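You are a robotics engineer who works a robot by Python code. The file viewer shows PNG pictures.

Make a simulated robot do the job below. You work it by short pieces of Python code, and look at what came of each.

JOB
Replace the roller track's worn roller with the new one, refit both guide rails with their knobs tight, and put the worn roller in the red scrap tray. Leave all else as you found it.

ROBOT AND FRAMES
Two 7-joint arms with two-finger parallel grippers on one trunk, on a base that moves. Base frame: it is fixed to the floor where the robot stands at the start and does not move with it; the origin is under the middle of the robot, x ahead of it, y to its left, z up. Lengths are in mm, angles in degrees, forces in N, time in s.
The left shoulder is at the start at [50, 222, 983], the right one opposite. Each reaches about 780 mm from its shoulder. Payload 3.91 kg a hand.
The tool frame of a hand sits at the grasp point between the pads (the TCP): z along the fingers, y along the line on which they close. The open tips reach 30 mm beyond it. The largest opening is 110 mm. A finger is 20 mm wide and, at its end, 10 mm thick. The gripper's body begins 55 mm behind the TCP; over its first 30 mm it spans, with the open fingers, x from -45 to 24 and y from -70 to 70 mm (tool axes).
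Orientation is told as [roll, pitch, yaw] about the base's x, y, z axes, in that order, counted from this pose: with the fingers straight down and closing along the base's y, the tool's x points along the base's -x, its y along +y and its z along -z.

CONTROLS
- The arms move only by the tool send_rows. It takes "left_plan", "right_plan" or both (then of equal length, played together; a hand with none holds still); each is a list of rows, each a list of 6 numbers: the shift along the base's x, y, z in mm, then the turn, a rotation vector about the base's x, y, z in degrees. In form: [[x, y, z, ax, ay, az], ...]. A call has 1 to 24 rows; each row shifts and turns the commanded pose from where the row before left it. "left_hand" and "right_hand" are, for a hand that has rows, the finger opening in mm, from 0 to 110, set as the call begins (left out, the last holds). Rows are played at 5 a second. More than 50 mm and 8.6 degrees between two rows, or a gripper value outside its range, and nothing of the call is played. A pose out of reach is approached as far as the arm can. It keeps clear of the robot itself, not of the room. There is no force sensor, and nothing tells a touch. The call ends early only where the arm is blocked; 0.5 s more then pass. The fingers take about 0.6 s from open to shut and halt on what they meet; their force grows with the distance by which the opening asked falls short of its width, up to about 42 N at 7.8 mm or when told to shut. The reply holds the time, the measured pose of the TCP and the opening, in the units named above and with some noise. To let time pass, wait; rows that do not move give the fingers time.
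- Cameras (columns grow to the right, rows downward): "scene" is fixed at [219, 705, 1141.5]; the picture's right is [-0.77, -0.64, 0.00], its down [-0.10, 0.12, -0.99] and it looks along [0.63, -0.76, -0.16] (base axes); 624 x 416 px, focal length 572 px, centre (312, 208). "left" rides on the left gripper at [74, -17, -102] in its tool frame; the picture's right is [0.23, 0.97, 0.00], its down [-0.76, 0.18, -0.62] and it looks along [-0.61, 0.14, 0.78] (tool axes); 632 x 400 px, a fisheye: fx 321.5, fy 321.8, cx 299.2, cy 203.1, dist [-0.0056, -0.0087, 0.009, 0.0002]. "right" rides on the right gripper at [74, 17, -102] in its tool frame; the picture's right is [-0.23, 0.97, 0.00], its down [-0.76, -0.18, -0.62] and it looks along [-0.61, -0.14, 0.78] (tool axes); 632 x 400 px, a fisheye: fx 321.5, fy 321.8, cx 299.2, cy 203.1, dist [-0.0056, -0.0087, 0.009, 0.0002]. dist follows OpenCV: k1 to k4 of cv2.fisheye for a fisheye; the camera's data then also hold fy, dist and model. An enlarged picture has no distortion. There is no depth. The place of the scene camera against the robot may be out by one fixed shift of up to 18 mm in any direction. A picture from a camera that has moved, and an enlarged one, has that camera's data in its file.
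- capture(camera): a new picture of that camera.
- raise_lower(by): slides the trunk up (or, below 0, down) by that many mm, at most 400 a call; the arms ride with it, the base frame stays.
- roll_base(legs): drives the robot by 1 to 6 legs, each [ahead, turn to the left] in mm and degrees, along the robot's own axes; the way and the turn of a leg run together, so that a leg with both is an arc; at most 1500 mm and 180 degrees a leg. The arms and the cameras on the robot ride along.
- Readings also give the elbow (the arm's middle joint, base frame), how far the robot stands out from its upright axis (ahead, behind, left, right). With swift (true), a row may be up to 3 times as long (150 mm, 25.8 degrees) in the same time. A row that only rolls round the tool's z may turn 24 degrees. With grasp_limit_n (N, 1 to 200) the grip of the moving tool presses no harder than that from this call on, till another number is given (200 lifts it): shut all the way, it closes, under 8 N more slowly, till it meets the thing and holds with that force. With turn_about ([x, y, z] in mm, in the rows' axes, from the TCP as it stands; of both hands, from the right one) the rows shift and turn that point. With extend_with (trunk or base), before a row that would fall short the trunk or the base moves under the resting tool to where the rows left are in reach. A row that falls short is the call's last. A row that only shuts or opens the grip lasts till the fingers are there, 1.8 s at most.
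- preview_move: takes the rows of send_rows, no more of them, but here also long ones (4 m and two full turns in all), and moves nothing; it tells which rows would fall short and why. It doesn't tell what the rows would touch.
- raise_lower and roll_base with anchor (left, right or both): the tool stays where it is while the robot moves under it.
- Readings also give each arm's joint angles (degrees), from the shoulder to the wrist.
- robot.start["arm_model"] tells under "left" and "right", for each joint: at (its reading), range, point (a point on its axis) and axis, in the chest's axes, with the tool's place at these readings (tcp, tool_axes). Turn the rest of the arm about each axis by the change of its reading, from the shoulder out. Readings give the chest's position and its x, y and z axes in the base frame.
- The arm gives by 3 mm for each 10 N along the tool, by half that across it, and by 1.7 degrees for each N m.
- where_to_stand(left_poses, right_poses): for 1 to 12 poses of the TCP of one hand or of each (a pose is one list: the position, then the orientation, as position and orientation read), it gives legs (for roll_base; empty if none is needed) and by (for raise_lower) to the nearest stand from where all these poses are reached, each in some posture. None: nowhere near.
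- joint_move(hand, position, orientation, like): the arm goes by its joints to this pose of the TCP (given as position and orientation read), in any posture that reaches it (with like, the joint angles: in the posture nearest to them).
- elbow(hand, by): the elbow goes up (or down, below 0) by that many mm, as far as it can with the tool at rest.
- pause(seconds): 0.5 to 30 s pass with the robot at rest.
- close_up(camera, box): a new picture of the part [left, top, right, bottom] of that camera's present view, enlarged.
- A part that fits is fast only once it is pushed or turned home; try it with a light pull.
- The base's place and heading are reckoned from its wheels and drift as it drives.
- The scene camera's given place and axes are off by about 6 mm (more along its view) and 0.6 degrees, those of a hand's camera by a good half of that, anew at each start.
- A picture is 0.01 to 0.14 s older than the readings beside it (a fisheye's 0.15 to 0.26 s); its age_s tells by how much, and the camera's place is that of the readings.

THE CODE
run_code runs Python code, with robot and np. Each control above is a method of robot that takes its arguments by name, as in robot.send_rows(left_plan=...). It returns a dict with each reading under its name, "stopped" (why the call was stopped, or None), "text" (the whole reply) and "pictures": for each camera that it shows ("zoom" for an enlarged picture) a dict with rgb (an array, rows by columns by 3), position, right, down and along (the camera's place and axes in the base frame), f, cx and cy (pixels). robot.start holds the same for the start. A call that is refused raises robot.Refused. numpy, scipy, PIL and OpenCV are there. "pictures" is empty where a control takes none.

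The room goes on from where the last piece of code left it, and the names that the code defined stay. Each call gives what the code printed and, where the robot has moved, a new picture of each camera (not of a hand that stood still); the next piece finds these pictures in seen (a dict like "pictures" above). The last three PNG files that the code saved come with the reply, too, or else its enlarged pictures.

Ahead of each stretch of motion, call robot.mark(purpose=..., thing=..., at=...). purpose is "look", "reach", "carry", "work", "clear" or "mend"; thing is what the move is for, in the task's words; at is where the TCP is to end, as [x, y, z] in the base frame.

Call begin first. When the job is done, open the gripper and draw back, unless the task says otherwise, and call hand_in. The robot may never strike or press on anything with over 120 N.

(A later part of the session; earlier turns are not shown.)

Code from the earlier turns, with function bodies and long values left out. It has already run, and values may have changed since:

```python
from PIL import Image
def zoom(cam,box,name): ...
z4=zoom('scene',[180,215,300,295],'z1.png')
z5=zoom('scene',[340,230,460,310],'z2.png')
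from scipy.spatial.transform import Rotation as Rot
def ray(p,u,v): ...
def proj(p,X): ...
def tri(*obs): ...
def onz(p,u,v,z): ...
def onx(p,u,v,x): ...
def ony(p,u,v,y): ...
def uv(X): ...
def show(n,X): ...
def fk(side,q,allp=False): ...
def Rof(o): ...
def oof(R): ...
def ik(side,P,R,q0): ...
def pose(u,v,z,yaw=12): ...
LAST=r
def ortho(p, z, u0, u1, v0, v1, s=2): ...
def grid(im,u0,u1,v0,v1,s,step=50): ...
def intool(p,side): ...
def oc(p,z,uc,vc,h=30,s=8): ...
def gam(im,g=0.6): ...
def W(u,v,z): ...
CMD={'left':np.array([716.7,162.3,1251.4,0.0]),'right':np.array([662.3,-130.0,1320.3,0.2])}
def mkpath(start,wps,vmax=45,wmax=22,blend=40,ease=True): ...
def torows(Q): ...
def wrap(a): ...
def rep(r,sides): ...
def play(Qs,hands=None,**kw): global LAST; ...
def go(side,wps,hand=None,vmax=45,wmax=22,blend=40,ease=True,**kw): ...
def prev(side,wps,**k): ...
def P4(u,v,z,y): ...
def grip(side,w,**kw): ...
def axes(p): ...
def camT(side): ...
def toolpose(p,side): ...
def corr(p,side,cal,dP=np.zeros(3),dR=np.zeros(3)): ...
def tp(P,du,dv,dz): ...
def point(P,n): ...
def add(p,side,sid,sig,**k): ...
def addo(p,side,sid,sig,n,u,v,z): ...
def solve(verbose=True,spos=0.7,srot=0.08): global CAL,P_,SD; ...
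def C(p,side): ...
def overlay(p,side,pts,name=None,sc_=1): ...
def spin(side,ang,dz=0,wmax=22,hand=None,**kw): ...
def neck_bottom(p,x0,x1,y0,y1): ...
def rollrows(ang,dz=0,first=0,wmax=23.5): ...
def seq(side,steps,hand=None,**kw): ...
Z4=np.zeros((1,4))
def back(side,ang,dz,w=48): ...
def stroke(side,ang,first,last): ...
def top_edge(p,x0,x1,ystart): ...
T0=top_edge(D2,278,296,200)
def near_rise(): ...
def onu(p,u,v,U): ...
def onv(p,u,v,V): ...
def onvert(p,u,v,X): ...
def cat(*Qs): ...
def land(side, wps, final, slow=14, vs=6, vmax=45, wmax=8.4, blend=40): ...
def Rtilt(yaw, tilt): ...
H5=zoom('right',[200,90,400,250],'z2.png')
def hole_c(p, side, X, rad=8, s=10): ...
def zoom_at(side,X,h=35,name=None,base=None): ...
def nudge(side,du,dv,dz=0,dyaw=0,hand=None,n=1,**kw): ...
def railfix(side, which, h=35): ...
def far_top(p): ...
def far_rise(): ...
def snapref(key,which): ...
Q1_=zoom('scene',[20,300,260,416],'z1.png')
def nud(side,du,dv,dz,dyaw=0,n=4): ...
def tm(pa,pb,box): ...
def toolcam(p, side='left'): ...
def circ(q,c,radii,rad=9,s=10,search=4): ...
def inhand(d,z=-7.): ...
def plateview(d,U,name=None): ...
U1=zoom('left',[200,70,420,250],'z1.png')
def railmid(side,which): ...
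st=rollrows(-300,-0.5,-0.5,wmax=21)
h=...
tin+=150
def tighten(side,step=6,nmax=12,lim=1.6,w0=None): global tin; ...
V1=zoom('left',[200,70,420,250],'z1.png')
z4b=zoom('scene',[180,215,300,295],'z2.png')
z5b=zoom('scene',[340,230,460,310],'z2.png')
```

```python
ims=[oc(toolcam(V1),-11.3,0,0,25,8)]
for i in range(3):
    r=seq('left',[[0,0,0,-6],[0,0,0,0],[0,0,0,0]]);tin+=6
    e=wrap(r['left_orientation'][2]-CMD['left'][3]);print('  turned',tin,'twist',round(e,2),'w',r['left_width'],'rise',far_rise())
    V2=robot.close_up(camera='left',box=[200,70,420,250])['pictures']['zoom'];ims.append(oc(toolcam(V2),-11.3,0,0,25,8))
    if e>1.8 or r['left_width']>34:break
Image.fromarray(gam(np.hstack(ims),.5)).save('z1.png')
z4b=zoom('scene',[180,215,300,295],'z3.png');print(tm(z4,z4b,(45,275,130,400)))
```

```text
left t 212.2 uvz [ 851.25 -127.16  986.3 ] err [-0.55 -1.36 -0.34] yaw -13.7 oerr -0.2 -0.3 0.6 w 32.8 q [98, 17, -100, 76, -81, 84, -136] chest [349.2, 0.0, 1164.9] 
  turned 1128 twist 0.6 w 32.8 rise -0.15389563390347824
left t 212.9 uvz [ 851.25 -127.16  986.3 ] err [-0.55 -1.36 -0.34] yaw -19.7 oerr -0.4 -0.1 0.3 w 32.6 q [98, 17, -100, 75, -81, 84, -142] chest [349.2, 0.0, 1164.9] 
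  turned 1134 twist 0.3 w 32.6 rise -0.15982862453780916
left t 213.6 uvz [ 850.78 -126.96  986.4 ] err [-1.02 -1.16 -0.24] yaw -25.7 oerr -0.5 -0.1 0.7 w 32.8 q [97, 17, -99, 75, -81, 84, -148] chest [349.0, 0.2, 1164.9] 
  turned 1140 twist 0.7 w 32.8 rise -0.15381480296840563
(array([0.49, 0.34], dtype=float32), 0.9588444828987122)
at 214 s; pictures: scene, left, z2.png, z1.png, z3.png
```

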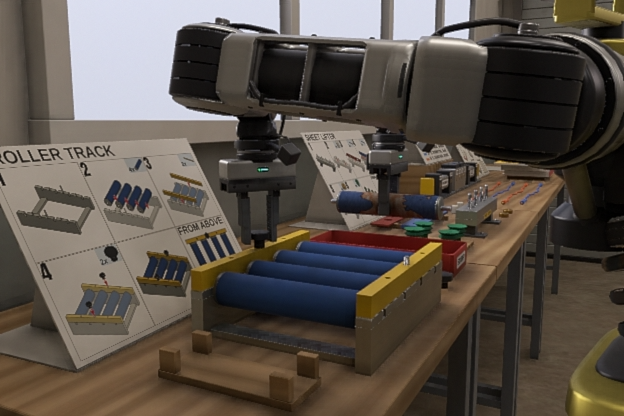

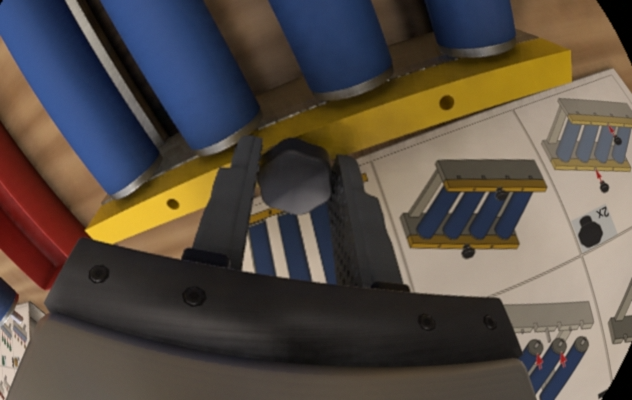

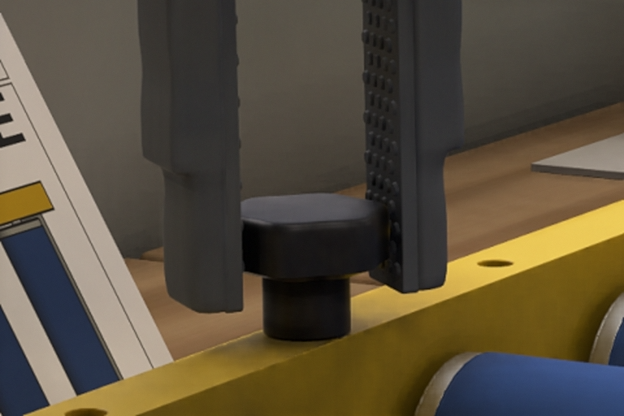

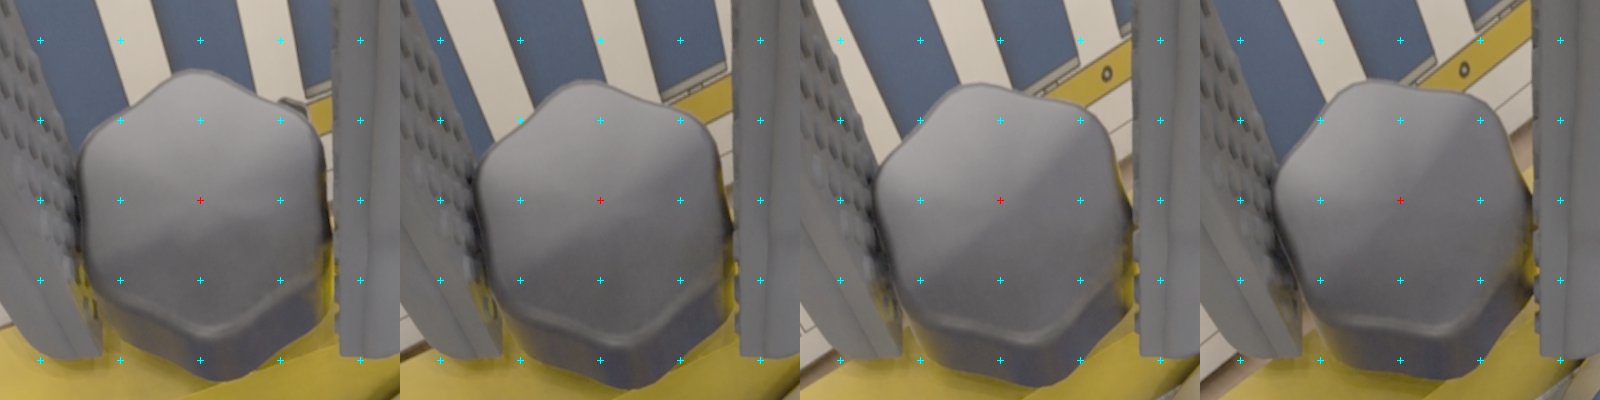

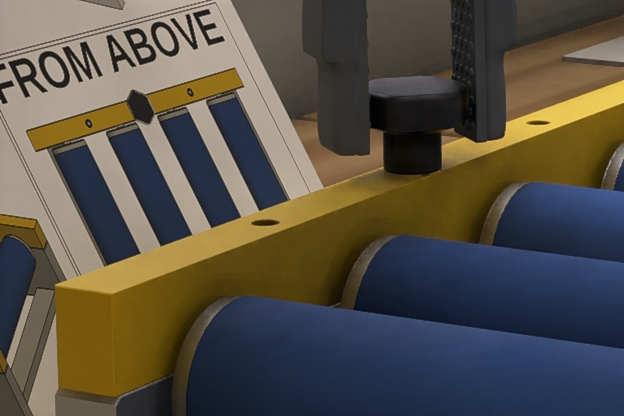

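```python
q=C(Q1_,'scene');T0_=np.array([738.5,238.5,909.])
for n,x in dict(barL=(180,148),barR=(288,170),barLb=(182,197),barRb=(288,224),greyL=(177,100),greyR=(280,115)).items():
    print(n,[(uv(onv(q,*x,238.5+y))-T0_).round(0) for y in(55,60)])
TILT={'left':0.0}
def Rfull(yaw,tilt):return Rtilt(yaw,tilt)
def path5(start,wps,vmax=40,wmax=8.2,blend=40):
    P=[np.array(start,float)]+[np.array(w,float) for w in wps];D=[P[0]]
    for i in range(1,len(P)-1):
        a,b,c=P[i-1],P[i],P[i+1];la=max(np.linalg.norm((b-a)[:3]),1e-6);lc=max(np.linalg.norm((c-b)[:3]),1e-6)
        p0=b+(a-b)*min(.5,blend/la);p2=b+(c-b)*min(.5,blend/lc)
        for t in np.linspace(0,1,12):D.append((1-t)**2*p0+2*t*(1-t)*b+t*t*p2)
    D.append(P[-1]);D=np.array(D);d=np.diff(D,axis=0)
    s=np.r_[0,np.cumsum(np.maximum(np.linalg.norm(d[:,:3],axis=1)/vmax,np.hypot(d[:,3],d[:,4])/wmax)+1e-9)];L=s[-1]
    n=max(2,int(np.ceil(L+1.0)));w=np.ones(n);w[0]=.5;w[-1]=.35
    if n>4:w[-2]=.75
    while w.sum()<L:w=np.r_[w[:1],1,w[1:]]
    t=np.r_[0,np.cumsum(w)]/w.sum()*L
    return np.stack([np.interp(t,s,D[:,k]) for k in range(5)],1)
def rows5(Q):
    out=[]
    for a,b in zip(Q[:-1],Q[1:]):
        rv=Rot.from_matrix(Rfull(b[3],b[4])@Rfull(a[3],a[4]).T).as_rotvec(degrees=True)
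        out.append([float(x) for x in np.r_[b[:3]-a[:3],rv]])
    return out
def cur5():return np.r_[CMD['left'],TILT['left']]
def play5(Q,hand=None,**kw):
    global LAST
    R=rows5(Q);assert len(R)<=24
    a=dict(left_plan=R)
    if hand is not None:a['left_hand']=float(hand)
    r=robot.send_rows(**a,**kw);LAST=r;CMD['left']=Q[-1][:4].copy();TILT['left']=float(Q[-1][4])
    e=Rot.from_matrix(Rof(r['left_orientation'])@Rfull(Q[-1][3],Q[-1][4]).T).as_rotvec(degrees=True)
    m=np.array(r['left_position']);print('t',r['clock'],'uvz',uv(m),'err',uv(m-CMD['left'][:3]),'oerr uv',uv(e),'w',r['left_width'],'q',np.round(r['left_joint angles']).astype(int).tolist(),'elbow',r['left_elbow'],'chest',r['chest position'])
    if r['stopped']:print(r['text']);raise RuntimeError('stopped')
    return r
def P5(u,v,z,y,t):return np.r_[W(u,v,z),y,t]
for tl_ in(10,12,14,16,18):
    zt3=Rfull(102.3,tl_)[:,2];Ptcp=W(612,-364.5,869.8)-19*zt3
    c=cur5();Q=path5(c,[c+[0,0,55,0,0],np.r_[Ptcp+[0,0,130],102.3,tl_],np.r_[Ptcp,102.3,tl_]],vmax=45)
    rel=np.array([-286.3,948.1])-uv(Ptcp)[1:];cl_=rel[0]*np.cos(np.radians(tl_))-rel[1]*np.sin(np.radians(tl_))
    print(tl_,len(Q)-1,'rail corner at -x',round(cl_,1),robot.preview_move(left_plan=rows5(Q)[:24])['text'])
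```

```text
barL [array([24., 55., 73.]), array([18., 60., 76.])]
barR [array([-25.,  55.,  73.]), array([-30.,  60.,  76.])]
barLb [array([24., 55., 56.]), array([18., 60., 58.])]
barRb [array([-24.,  55.,  55.]), array([-29.,  60.,  57.])]
greyL [array([24., 55., 90.]), array([18., 60., 92.])]
greyR [array([-23.,  55.,  92.]), array([-28.,  60.,  94.])]
10 21 rail corner at -x 63.4 every row is in reach
12 21 rail corner at -x 60.2 every row is in reach
14 21 rail corner at -x 56.9 every row is in reach
16 21 rail corner at -x 53.6 every row is in reach
18 21 rail corner at -x 50.2 every row is in reach
at 214 s; pictures: scene
```

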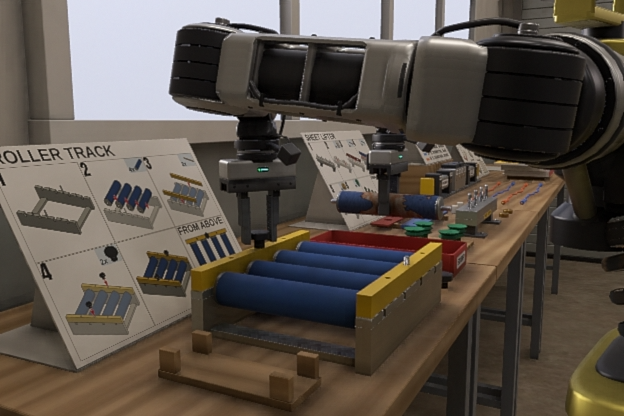

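```python
for tl_ in(0,4,7):
    zt3=Rfull(102.3,tl_)[:,2];Ptcp=W(612,-364.5,869.8)-19*zt3
    c=cur5();Q=path5(c,[c+[0,0,55,0,0],np.r_[Ptcp+[0,0,130],102.3,tl_],np.r_[Ptcp,102.3,tl_]],vmax=45)
    print(tl_,robot.preview_move(left_plan=rows5(Q)[:24])['text'])
rz=robot.close_up(camera='right',box=[0,0,632,280])['pictures']['zoom'];Image.fromarray(rz['rgb']).save('z1.png')
H7=zoom('scene',[425,255,485,295],'z2.png')
print(uv(onz(C(H7,'scene'),207,345,850.1)),uv(toolpose(H5,'right')[0]))
```

```text
0 left hand would fall short: row 17, 18, 21 (row 17: joint 2 at its end (1 is at the shoulder); short by 15.0 mm and 5.0 degrees; no clear posture reaches the last pose from here; it does with the tool turned by [-8.0, -13.0, 0.0] degrees about the base axes; with extend_with the robot looks for a place from which the rows are in reach)
4 left hand would fall short: row 18, 20 (row 18: joint 2 at its end (1 is at the shoulder); short by 24.0 mm and 3.0 degrees; no clear posture reaches the last pose from here; it does with the tool turned by [-8.0, -13.0, 1.0] degrees about the base axes; with extend_with the robot looks for a place from which the rows are in reach)
7 every row is in reach
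[ 607.35 -362.24  850.1 ] [ 613.8  -366.21  886.19]
at 214 s; pictures: scene, z1.png, z2.png
```

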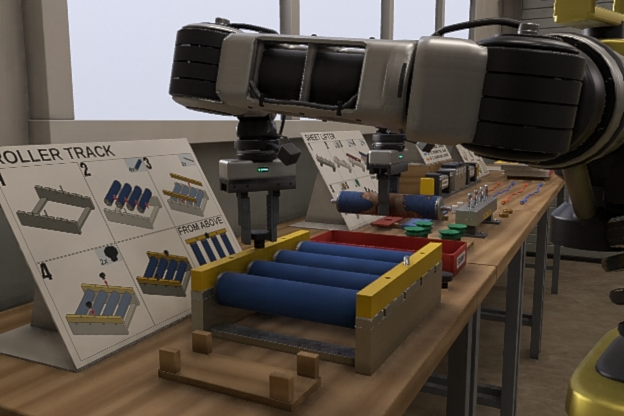

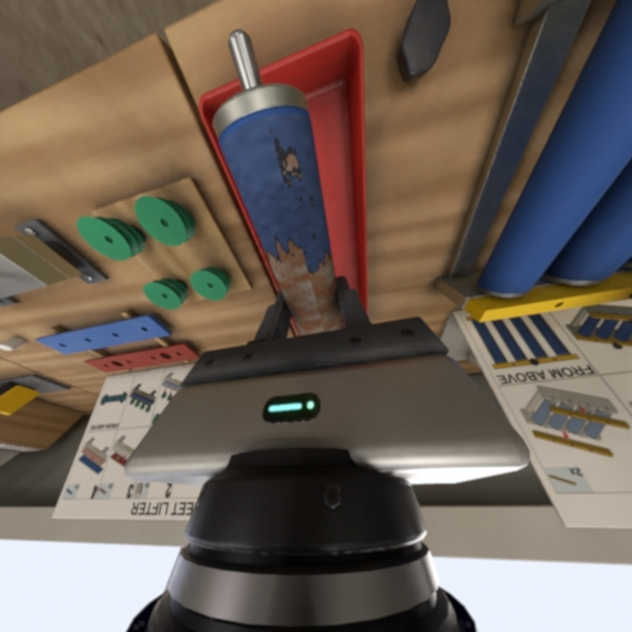

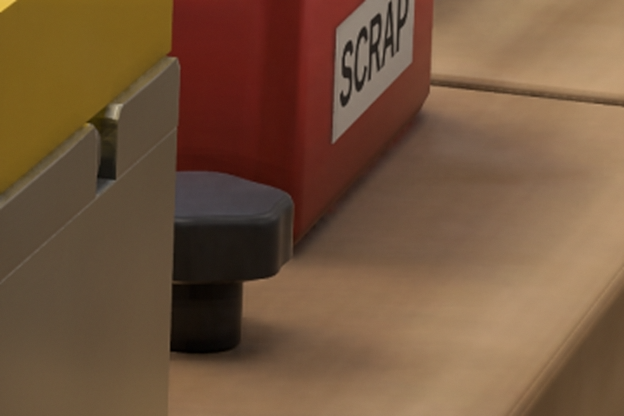

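```python
robot.mark(purpose="clear",thing="far guide rail's knob",at=(CMD['left'][:3]+[0,0,24]).tolist())
seq('left',[[0,0,0,0],[0,0,7,0],[0,0,17,0]],hand=54)
print('rise after release',far_rise())
TL=14.;zt3=Rfull(102.3,TL)[:,2];PK=W(611,-364.5,869.8)-18*zt3
robot.mark(purpose="reach",thing="near guide rail's knob",at=(PK+[0,0,32]).tolist())
c=cur5();Q=path5(c,[c+[0,0,28,0,0],np.r_[PK+[0,0,140],102.3,TL],np.r_[PK+[0,0,32],102.3,TL]],vmax=45,blend=45)
for q in Q:print(uv(q[:3]).round(0),q[3:].round(0),end=';')
t_=robot.preview_move(left_plan=rows5(Q)[:24])['text'];print(len(Q),t_);assert 'every row' in t_
play5(Q)
robot.pause(seconds=0.5)
X1=zoom('left',[200,50,420,250],'z1.png')
X2=zoom('scene',[415,225,505,295],'z2.png')
Image.fromarray(gam(oc(C(X1,'left'),875.8,611,-364,30,10),.6)).save('z3.png');print(uv(toolpose(X1,'left')[0]))
```

```text
left t 215.3 uvz [ 851.8  -126.05 1008.1 ] err [-0.   -0.25 -2.54] yaw -25.7 oerr -0.1 -0.2 -0.3 w 53.7 q [99, 17, -98, 75, -80, 87, -149] chest [349.1, 0.5, 1164.8] 
rise after release -0.16776298912453835
[ 852. -126. 1011.] [-26.   0.];[ 850. -128. 1031.] [-25.   0.];[ 835. -142. 1037.] [-17.   1.];[ 820. -156. 1037.] [-9.  2.];[ 806. -171. 1036.] [-1.  3.];[ 791. -185. 1036.] [7. 4.];[ 776. -199. 1035.] [14.  4.];[ 762. -213. 1034.] [22.  5.];[ 747. -228. 1034.] [30.  6.];[ 732. -242. 1033.] [38.  7.];[ 718. -256. 1032.] [46.  8.];[ 703. -270. 1032.] [53.  9.];[ 688. -285. 1031.] [61.  9.];[ 674. -299. 1030.] [69. 10.];[ 659. -313. 1030.] [77. 11.];[ 644. -328. 1029.] [85. 12.];[ 630. -342. 1026.] [92. 13.];[ 615. -356. 1009.] [100.  14.];[ 611. -360.  967.] [102.  14.];[ 611. -360.  934.] [102.  14.];[ 611. -360.  919.] [102.  14.];21 every row is in reach
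t 219.6 uvz [ 607.87 -361.39  919.4 ] err [-3.13 -1.24  0.13] oerr uv [-0.   -0.29 -0.43] w 53.7 q [100, -22, -110, 77, -80, 56, 19] elbow [664.8, 95.1, 1201.0] chest [348.4, 0.9, 1160.2]
[ 609.51 -360.08  919.88]
at 220 s; pictures: scene, left, z1.png, z2.png, z3.png
```

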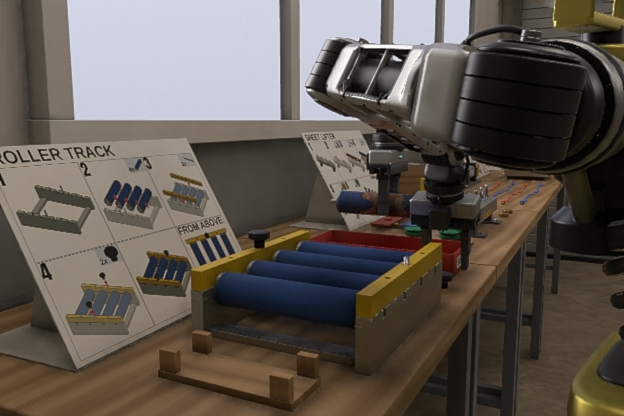

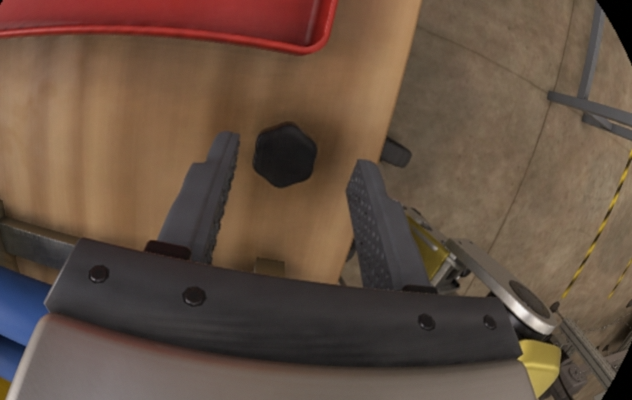

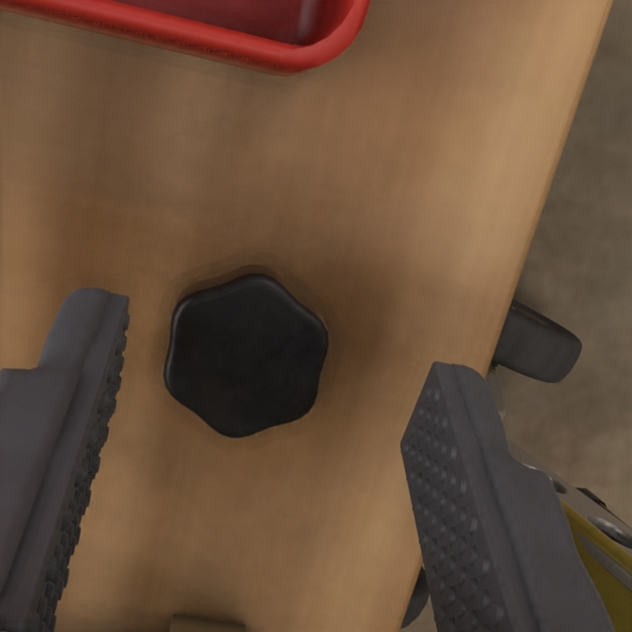

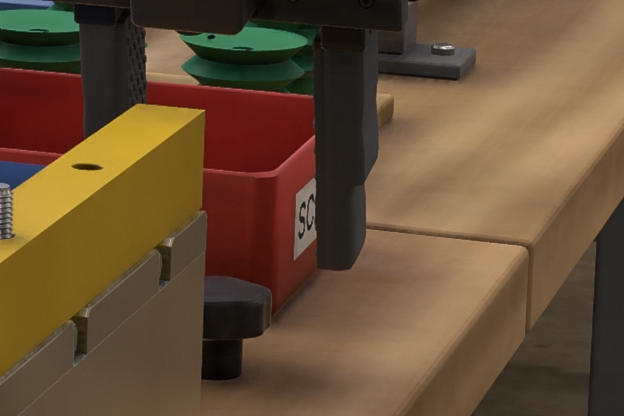

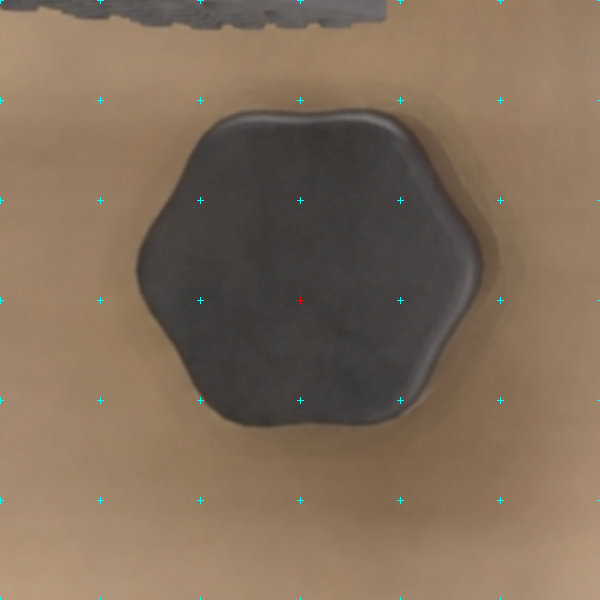

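```python
c=cur5();t=c+np.r_[W(4.4,-0.3,-32.4),0,0]
Q=np.array([c,c+np.r_[W(2.5,0,-6),0,0],c+np.r_[W(4.4,-0.3,-17),0,0],c+np.r_[W(4.4,-0.3,-27),0,0],t,t])
t_=robot.preview_move(left_plan=rows5(Q))['text'];print(t_);assert 'every row' in t_
robot.mark(purpose="reach",thing="near guide rail's knob",at=t[:3].tolist())
play5(Q)
robot.pause(seconds=0.5)
X3=zoom('left',[200,50,420,250],'z1.png')
X4=zoom('scene',[415,225,505,295],'z2.png')
Image.fromarray(gam(oc(C(X3,'left'),875.8,611,-364,30,10),.6)).save('z3.png');print(uv(toolpose(X3,'left')[0]))
```

```text
every row is in reach
t 221.3 uvz [ 614.01 -359.04  884.7 ] err [-1.39  1.4  -2.17] oerr uv [-0.   -0.39 -0.4 ] w 53.7 q [93, -22, -112, 75, -86, 56, 19] elbow [670.2, 96.7, 1169.0] chest [348.9, 0.2, 1162.7]
[ 615.34 -358.88  885.14]
at 222 s; pictures: scene, left, z1.png, z2.png, z3.png
```

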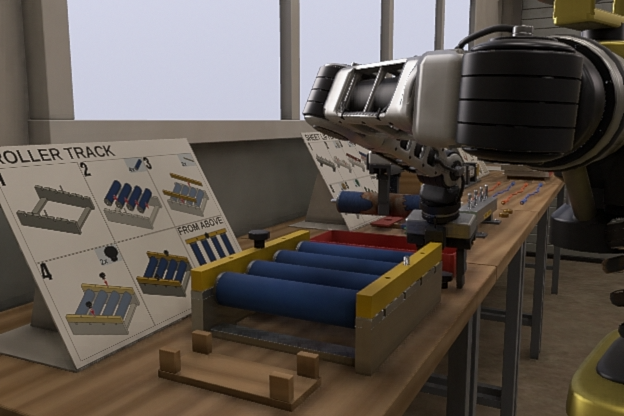

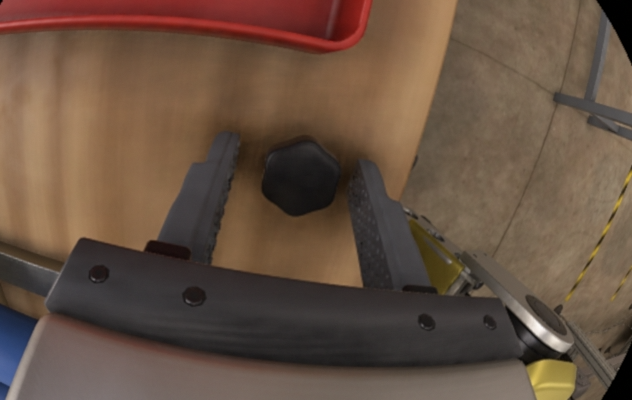

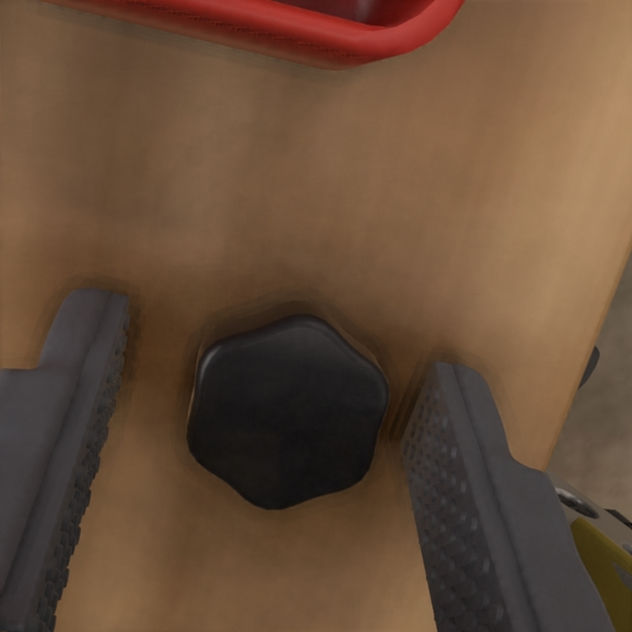

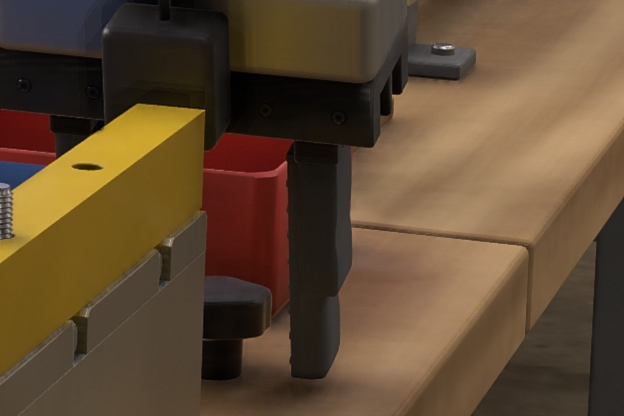

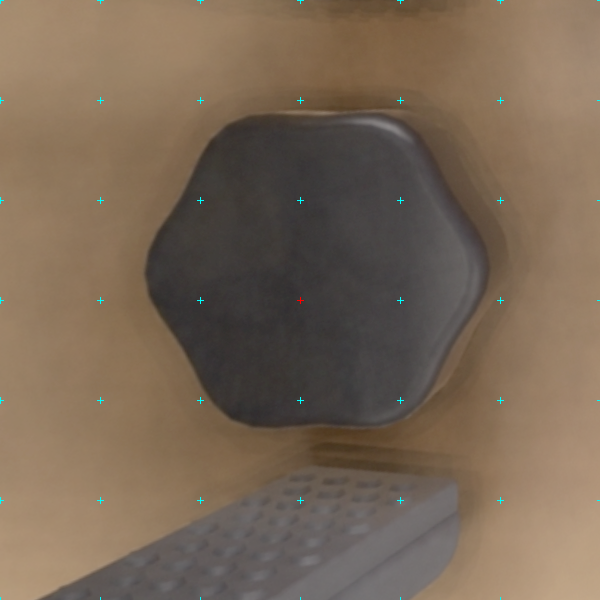

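```python
c=cur5();t=c+np.r_[W(-1.3,-2.2,1.2),0,0]
play5(np.array([c,t,t,t,t]),hand=0)
robot.pause(seconds=0.5)
X5=zoom('left',[200,50,420,250],'z1.png')
X6=zoom('scene',[415,225,505,295],'z2.png')
Image.fromarray(gam(oc(C(X5,'left'),875.8,611,-364,30,10),.6)).save('z3.png');print(uv(toolpose(X5,'left')[0]))
```

```text
t 222.7 uvz [ 613.3  -362.27  886.7 ] err [-0.8   0.38 -1.37] oerr uv [-0.   -0.39 -0.4 ] w 32.9 q [92, -22, -110, 74, -87, 57, 19] elbow [663.4, 93.3, 1164.9] chest [348.9, 0.2, 1162.9]
[ 613.04 -359.86  888.65]
at 223 s; pictures: scene, left, z1.png, z2.png, z3.png
```

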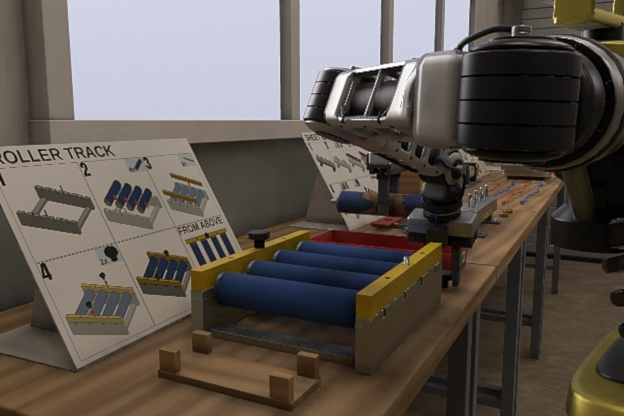

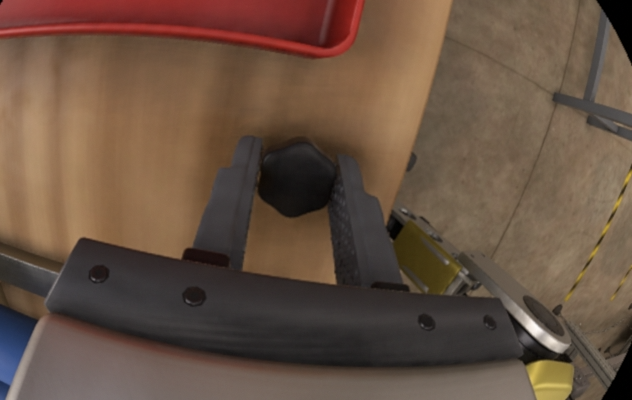

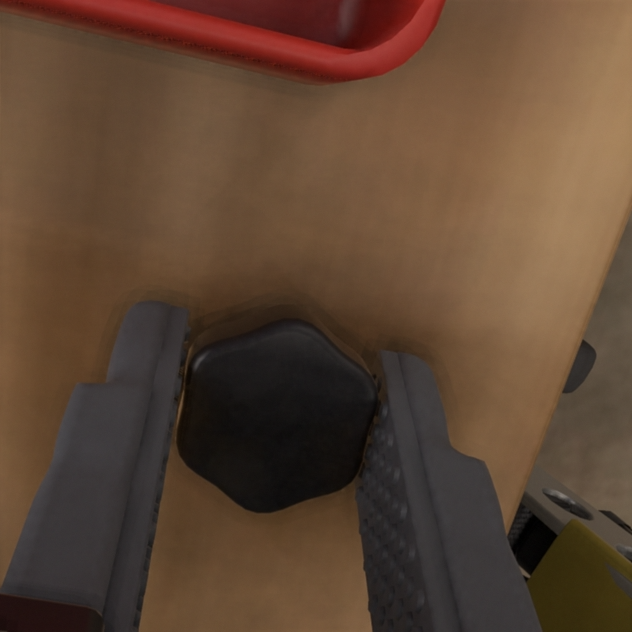

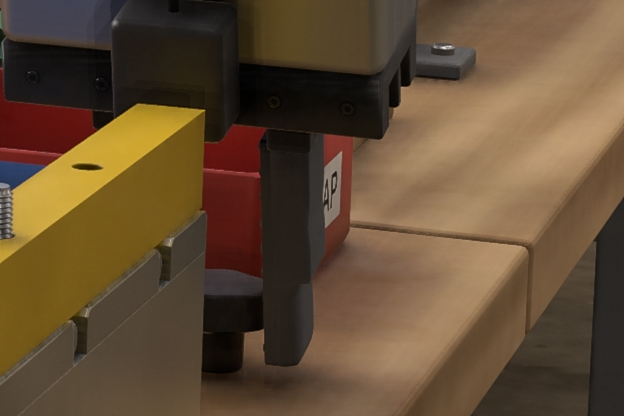

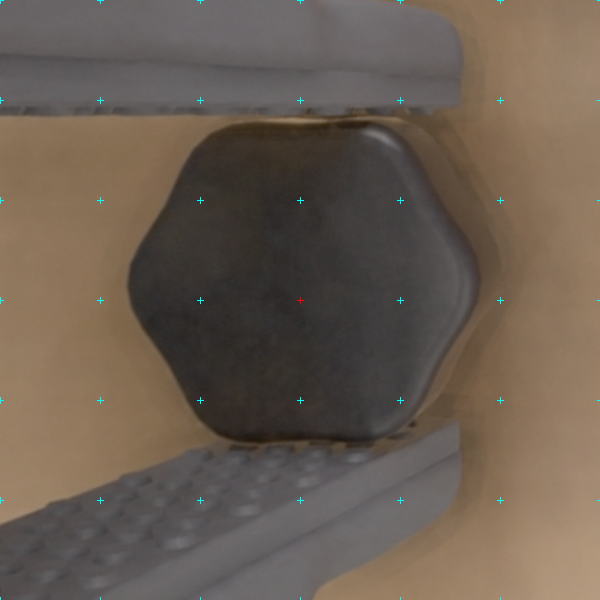

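```python
assert 31<LAST['left_width']<34
tgt=P5(606.2,-120.8,1004,102.3,TL)
robot.mark(purpose="carry",thing="near guide rail's knob",at=tgt[:3].tolist())
c=cur5()
Q0=np.array([c+[0,0,z,0,0] for z in(0,6,22)])
Q1=path5(Q0[-1],[P5(613,-358,1020,102.3,TL),P5(606.2,-125,1024,102.3,TL),tgt],vmax=36,blend=30)
Q=np.vstack([Q0,Q1[1:]])
for q in Q:print(uv(q[:3]).round(0),end=';')
t_=robot.preview_move(left_plan=rows5(Q))['text'];print(len(Q),t_);assert 'every row' in t_
play5(Q)
robot.pause(seconds=0.5)
Y1=zoom('left',[200,50,420,250],'z1.png');print(tm(X5,Y1,(190,335,365,500)))
Y2=zoom('scene',[370,215,450,268],'z2.png')
Y3=zoom('left',[200,0,460,280],'z3.png');print(uv(toolpose(Y1,'left')[0]))
```

```text
[ 614. -363.  888.];[ 614. -363.  894.];[ 614. -363.  910.];[ 614. -362.  926.];[ 614. -361.  959.];[ 613. -359.  992.];[ 613. -342. 1018.];[ 612. -310. 1021.];[ 611. -277. 1021.];[ 610. -244. 1022.];[ 609. -211. 1023.];[ 608. -178. 1023.];[ 607. -145. 1023.];[ 606. -123. 1015.];[ 606. -121. 1004.];15 every row is in reach
t 226.3 uvz [ 604.34 -118.46 1003.  ] err [-1.86  2.34 -1.  ] oerr uv [-0.   -0.39 -0.4 ] w 32.9 q [109, 26, -100, 134, -86, 65, 30] elbow [661.9, 334.5, 1245.7] chest [349.1, 0.1, 1162.7]
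(array([-0.2 , -0.06], dtype=float32), 0.889520525932312)
[ 605.55 -116.76 1004.51]
at 227 s; pictures: scene, left, z1.png, z2.png, z3.png
```

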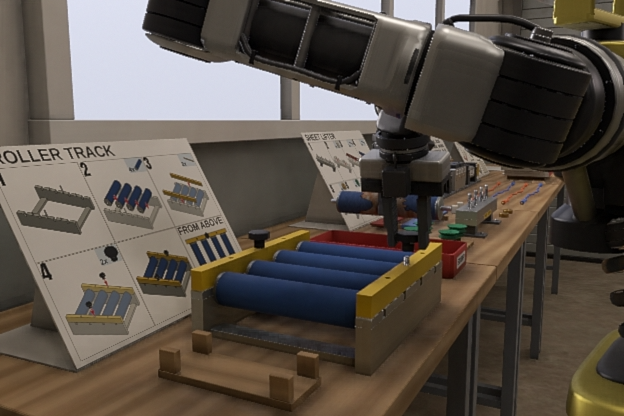

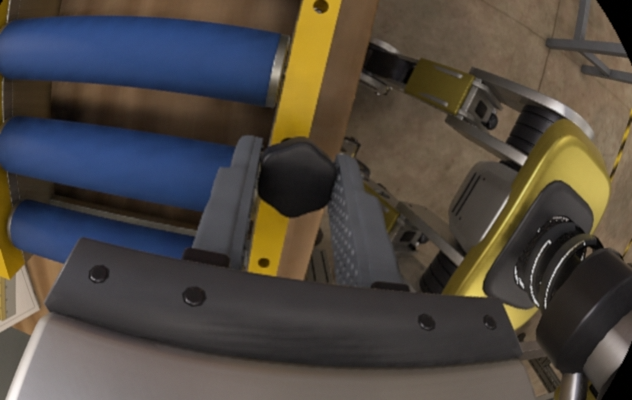

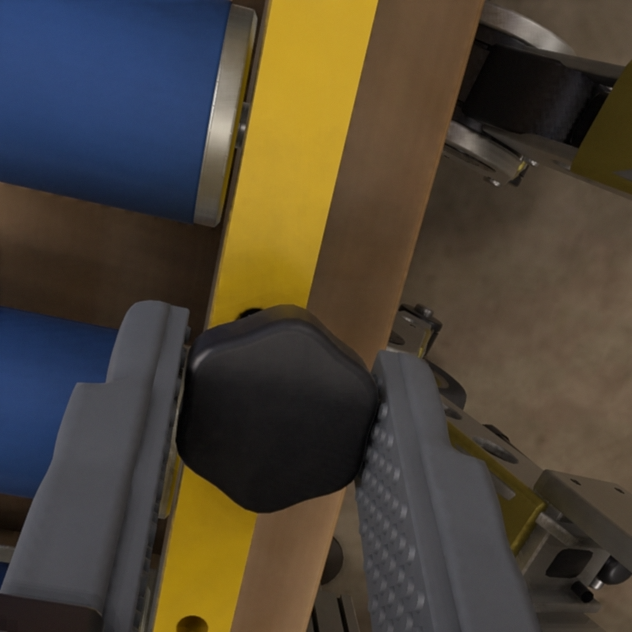

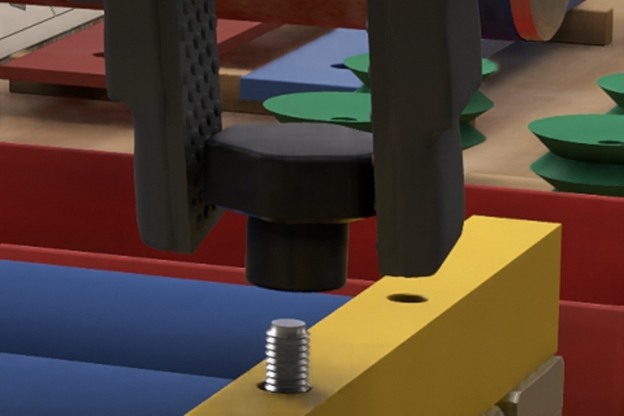

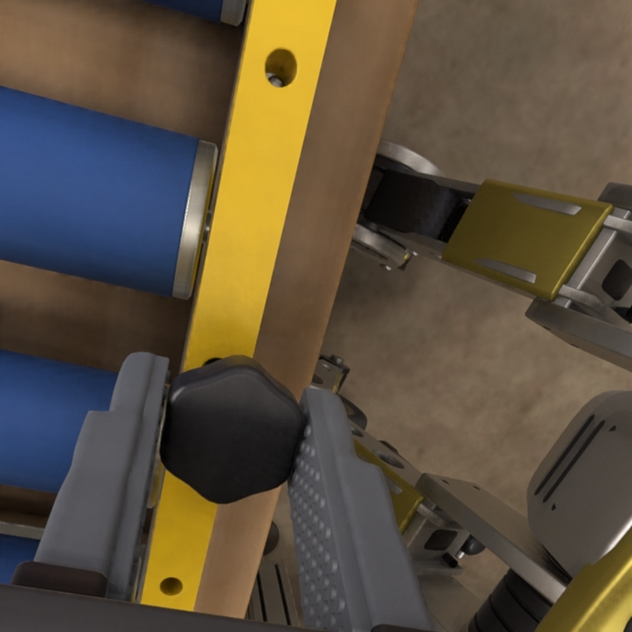

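```python
def nearoff(p,h2,h1):
    q=C(p,'left');hand=uv(toolpose(p,'left')[0])
    a=uv(onz(q,*h2,948.1));b_=uv(onz(q,*h1,948.1));cam=uv(q['position']);k=2*P_['b']/np.linalg.norm(a-b_)
    mid=cam+((a+b_)/2-cam)*k;print(a,b_,k,'mid-hand',mid-hand);return mid-hand
o=nearoff(Y3,(281,67.5),(171,586.5))
stud=o[:2]+[-0.35,0.8];knob=np.array([0.1,-5.2]);print('stud-knob',stud-knob)
s=C(Y2,'scene');Xk=point(P_,'nk')
kb=uv(onvert(s,296,281,Xk));st_=uv(onvert(s,287.5,323,Xk));print('knob bottom',kb,'stud top',st_,'diff',st_-kb)
dv=uv(Xk-s['position']);dv=dv[:2]/np.linalg.norm(dv[:2]);lf=np.array([-dv[1],dv[0]]);print('left dir',lf,'scene',(st_-kb)[:2]@lf,'hand cam',(stud-knob)@lf)
```

```text
[ 608.63 -202.97  948.1 ] [608.72 -46.02 948.1 ] 0.9984597727765563 mid-hand [  3.15  -7.8  -56.15]
stud-knob [ 2.7 -1.8]
knob bottom [ 604.33 -125.84  968.01] stud top [ 605.6  -125.44  960.19] diff [ 1.27  0.4  -7.81]
left dir [0.95 0.3 ] scene 1.331193652162203 hand cam 2.038880659532882
at 227 s; pictures: none, as the robot has not moved
```

```python
c=cur5();t=c+np.r_[W(2.0,-1.8,-4),0,0]
play5(np.array([c,t,t]))
robot.pause(seconds=0.5)
Y4=zoom('scene',[370,215,450,268],'z2.png')
Y5=zoom('left',[200,0,460,280],'z3.png')
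d1,s1=tm(Y3,Y5,(256,42,306,92));d2,s2=tm(Y3,Y5,(152,570,192,603));print(d1,s1,d2,s2)
o=nearoff(Y5,np.array([281,67.5])+d1,np.array([171,586.5])+d2);print('stud-knob',o[:2]+[-0.35,0.8]-knob)
dd,sc_=tm(Y2,Y4,(215,150,370,260));print(dd,sc_)
kb=uv(onvert(C(Y4,'scene'),296+dd[0],281+dd[1],Xk));print('scene',(st_-kb)[:2]@lf,'bottom z',kb[2])
```

```text
t 227.4 uvz [ 604.74 -121.31 1000.5 ] err [-3.46  1.29  0.5 ] oerr uv [-0.   -0.39 -0.4 ] w 32.9 q [108, 25, -101, 133, -87, 64, 30] elbow [664.3, 330.6, 1247.8] chest [349.0, 0.2, 1162.7]
[5.4  8.24] 0.9892482161521912 [ 271.8  -264.97] 0.6416270732879639
[ 609.08 -203.43  948.1 ] [ 550.03 -156.71  948.1 ] 2.0811344721418834 mid-hand [ -74.82  -70.63 -231.96]
stud-knob [-75.27 -64.63]
[-3.63 19.66] 0.9542723894119263
scene 0.7709392064091641 bottom z 964.3526336723684
at 228 s; pictures: scene, left, z2.png, z3.png
```

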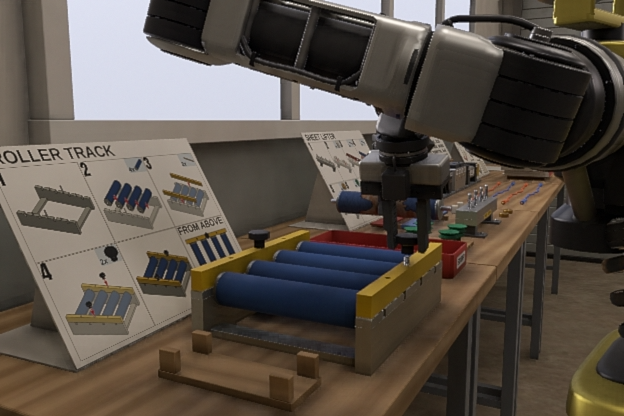

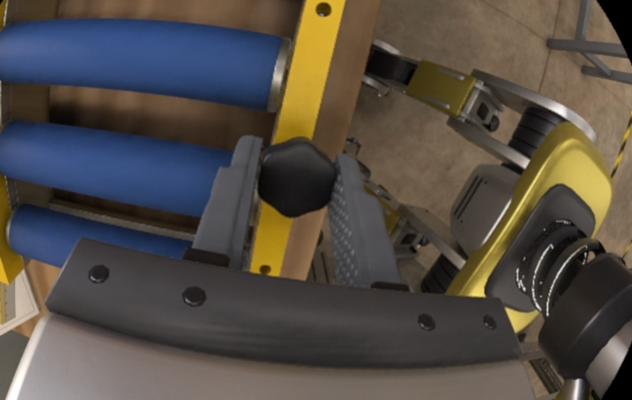

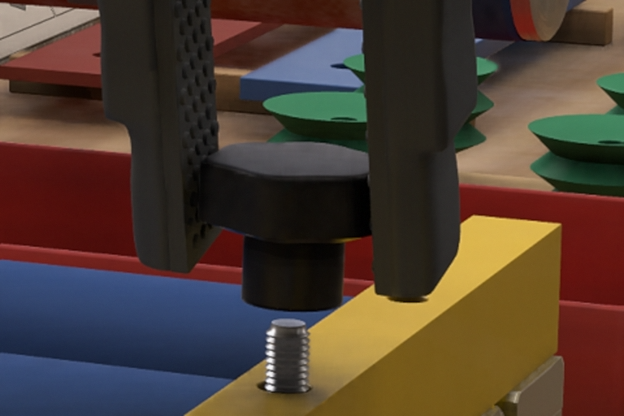

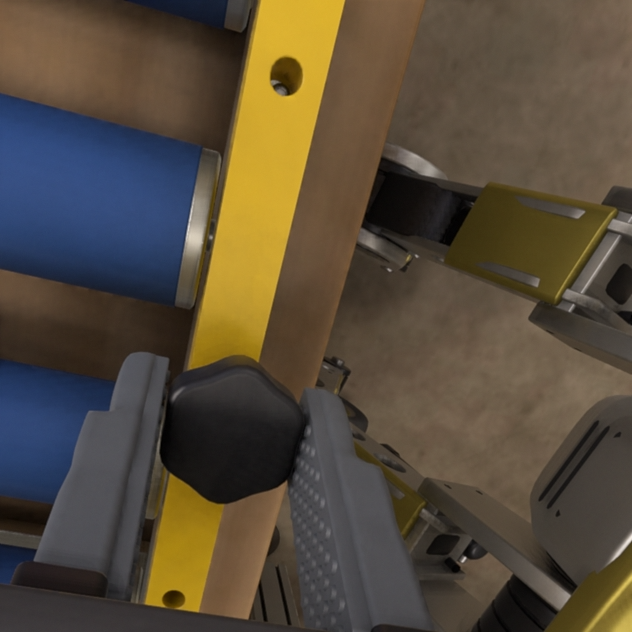

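```python
o=nearoff(Y5,(286.4,75.7),(173.5,599.5));print('stud-knob',o[:2]+[-0.35,0.8]-knob)
```

```text
[ 609.08 -203.44  948.1 ] [608.68 -46.69 948.1 ] 0.9997061545827265 mid-hand [  1.86  -5.62 -51.83]
stud-knob [1.41 0.38]
at 228 s; pictures: none, as the robot has not moved
```

```python
robot.mark(purpose="carry",thing="near guide rail's knob",at=(CMD['left'][:3]+[0,0,-14]).tolist())
c=cur5();e=np.r_[W(1.1,0.3,0),0,0];z=np.array([0,0,1.,0,0])
play5(np.array([c,c+e-1.5*z,c+e-4*z,c+e-6.5*z,c+e-9*z,c+e-9*z]))
def near_h():
    p=zoom('scene',[370,225,450,278],'z2.png');return (T0-top_edge(p,280,298,185))*.187
h=near_h();print('height',h)
assert h<8.6
c=cur5();dz=h-3.75+1.3
play5(np.array([c,c-z*dz/2,c-z*dz,c-z*dz,c-z*dz]))
print('height',near_h())
```

```text
t 229.2 uvz [ 606.27 -119.91  990.2 ] err [-3.03  2.39 -0.8 ] oerr uv [-0.   -0.19 -0.45] w 32.9 q [107, 25, -102, 133, -89, 64, 30] elbow [666.0, 333.0, 1241.8] chest [348.6, 0.1, 1162.7]
height 6.5906844
t 230.1 uvz [ 607.9  -120.88  987.3 ] err [-1.4   1.42  0.44] oerr uv [-0.1   0.1  -0.52] w 32.9 q [107, 25, -102, 133, -89, 64, 30] elbow [666.8, 330.2, 1239.0] chest [348.5, 0.1, 1162.8]
height 3.7084131
at 230 s; pictures: scene, left, z2.png
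```

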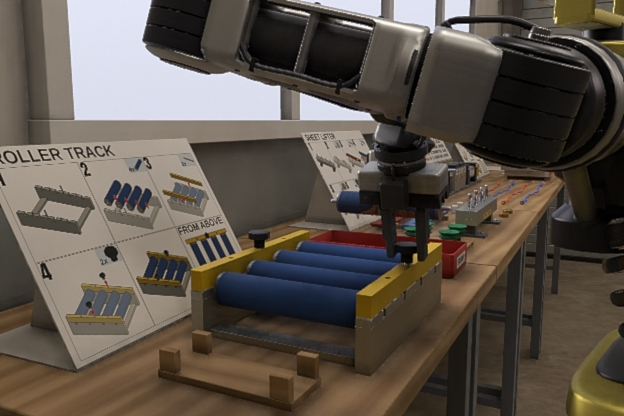

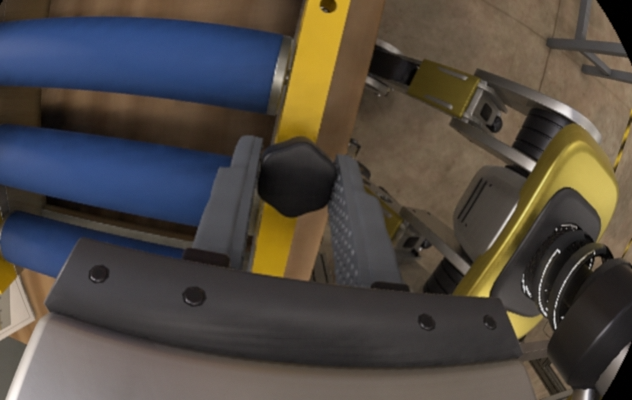

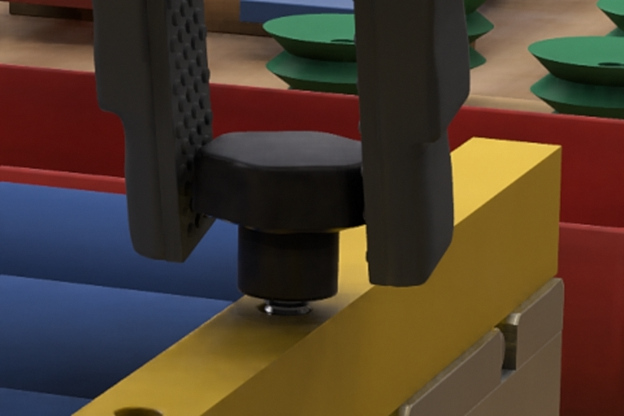

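```python
robot.mark(purpose="work",thing="near guide rail's knob",at=W(607.8,-126,989).tolist())
c=cur5();off=W(-0.1,5.2,0);ax=c[:3]-off
Q=np.array([np.r_[ax+Rot.from_euler('z',a,degrees=True).apply(off),c[3]+a,TL] for a in(0,-6,-14,-22,-30)])
play5(Q);tin=30;print('height',near_h())
c=cur5();t=P5(607.8,-126.0,989.6,c[3]+28,0)
Q=np.vstack([c,np.linspace(c,t,5)])
R=rows5(Q)+[[0,0,0,0,0,float(a)] for a in (23,23,23,23,22,8)]+[[0.]*6]
print(robot.preview_move(left_plan=R)['text'])
r=robot.send_rows(left_plan=R,left_hand=52);LAST=r
CMD['left']=np.r_[t[:3],t[3]+122];TILT['left']=0.;rep(r,['left']);assert not r['stopped']
print([l for l in r['text'].split('\n') if 'allow' in l])
robot.pause(seconds=0.5)
print('height',near_h())
Z1=zoom('left',[200,70,420,250],'z1.png')
Image.fromarray(gam(oc(C(Z1,'left'),977.4,605,-126,25,12),.5)).save('z3.png');print(uv(toolpose(Z1,'left')[0]))
```

```text
t 231.3 uvz [ 608.46 -121.61  987.3 ] err [-3.45  1.33  0.44] oerr uv [ 0.1   0.17 -0.15] w 32.9 q [104, 26, -101, 128, -81, 65, -8] elbow [665.8, 338.0, 1226.6] chest [347.7, 0.0, 1162.1]
height 3.6743665
every row is in reach
left t 234.1 uvz [ 607.53 -124.48  988.5 ] err [-0.27  1.52 -1.1 ] yaw 222.3 oerr -0.2 -0.4 0.0 w 52.1 q [121, 11, -112, 124, -70, 61, 144] chest [348.5, -0.2, 1163.4] 
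["left joints allow a turn about the tool's z of: [320.0, -90.0]"]
height -0.49189654
[ 607.88 -125.45  989.77]
at 235 s; pictures: scene, left, z2.png, z1.png, z3.png
```

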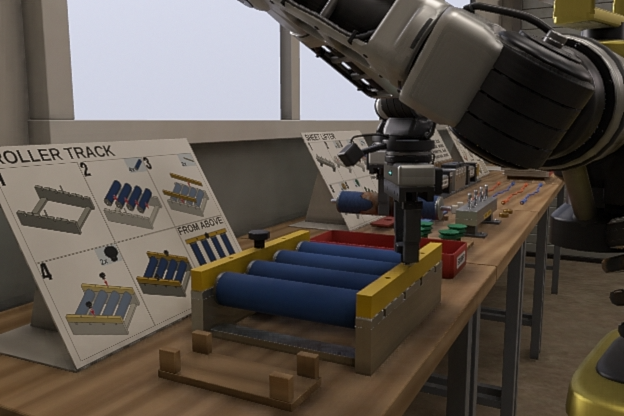

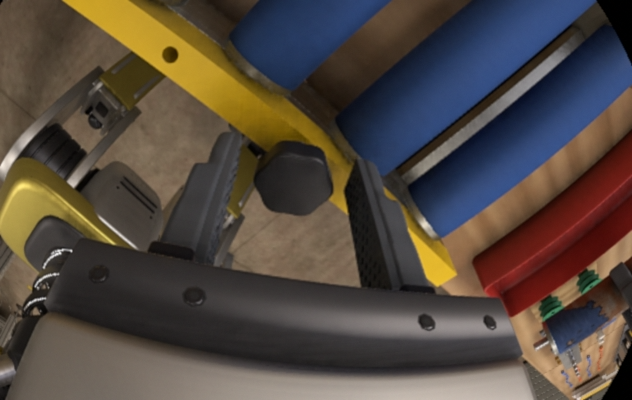

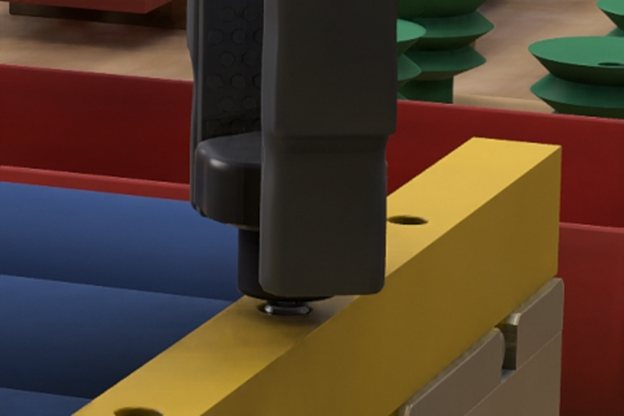

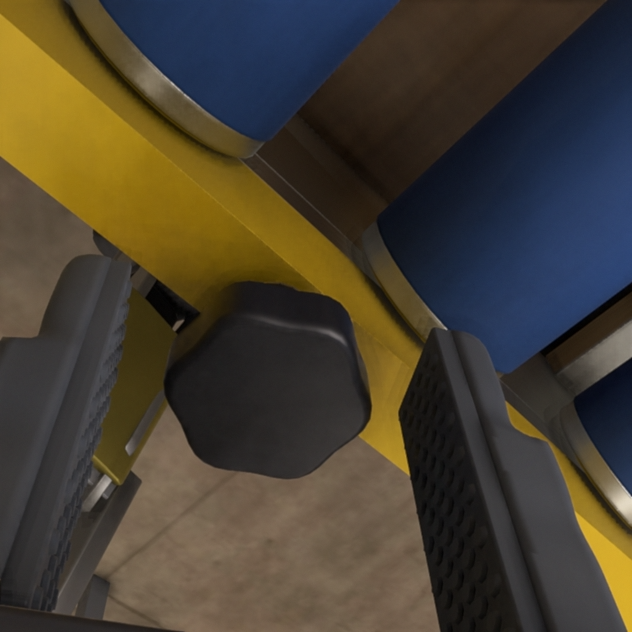

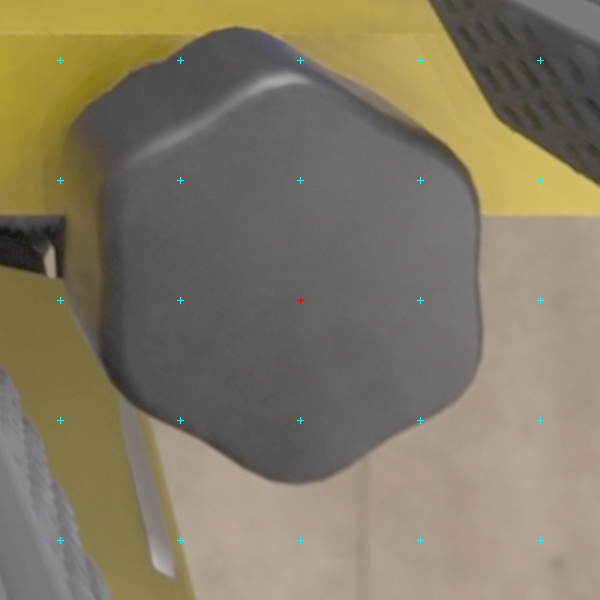

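```python
st=np.vstack([[np.r_[W(-0.8,0.1,0),0]],Z4,rollrows(-300,-0.5,-0.8,wmax=21)])
seq('left',st,hand=20);tin+=300
h=near_h();print('turned',tin,'height',round(h,2),'expected',round(3.75-tin/288,2))
if abs(h-(3.75-tin/288))<0.35:
    for i in range(2):
        back('left',300,0.2)
        stroke('left',-300,-0.6,-0.64);tin+=300
        h=near_h();print('turned',tin,'height',round(h,2),'expected',round(3.75-tin/288,2))
        if abs(h-(3.75-tin/288))>0.35:break
```

```text
left t 239.0 uvz [ 606.88 -124.64  987.9 ] err [-0.12  1.26 -0.4 ] yaw -77.7 oerr -0.2 0.2 -0.8 w 32.9 q [101, 16, -95, 124, -82, 82, -151] chest [349.6, 0.6, 1160.0] 
turned 330 height 2.63 expected 2.6
left t 242.8 uvz [ 605.22 -126.13  988.5 ] err [-1.78 -0.23 -0.  ] yaw 222.3 oerr -0.3 0.0 -0.2 w 47.9 q [121, 10, -112, 124, -70, 62, 144] chest [349.0, 1.4, 1163.1] 
left t 246.8 uvz [ 605.88 -126.88  986.7 ] err [-1.12 -0.98 -0.56] yaw -77.7 oerr -0.3 -0.3 -0.3 w 33.1 q [100, 16, -95, 124, -83, 83, -151] chest [348.9, -0.5, 1161.1] 
turned 630 height 1.61 expected 1.56
left t 250.6 uvz [ 604.35 -125.42  986.5 ] err [-2.65  0.48 -0.96] yaw 222.3 oerr -0.2 -0.3 -0.1 w 47.9 q [120, 11, -112, 124, -72, 62, 145] chest [350.5, -0.5, 1163.9] 
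left t 254.6 uvz [ 607.04 -127.65  985.9 ] err [ 0.04 -1.75 -0.32] yaw -77.7 oerr -0.2 -0.3 -0.4 w 32.4 q [100, 16, -95, 124, -84, 82, -151] chest [349.2, 1.3, 1161.3] 
turned 930 height 0.53 expected 0.52
at 255 s; pictures: scene, left, z2.png
```

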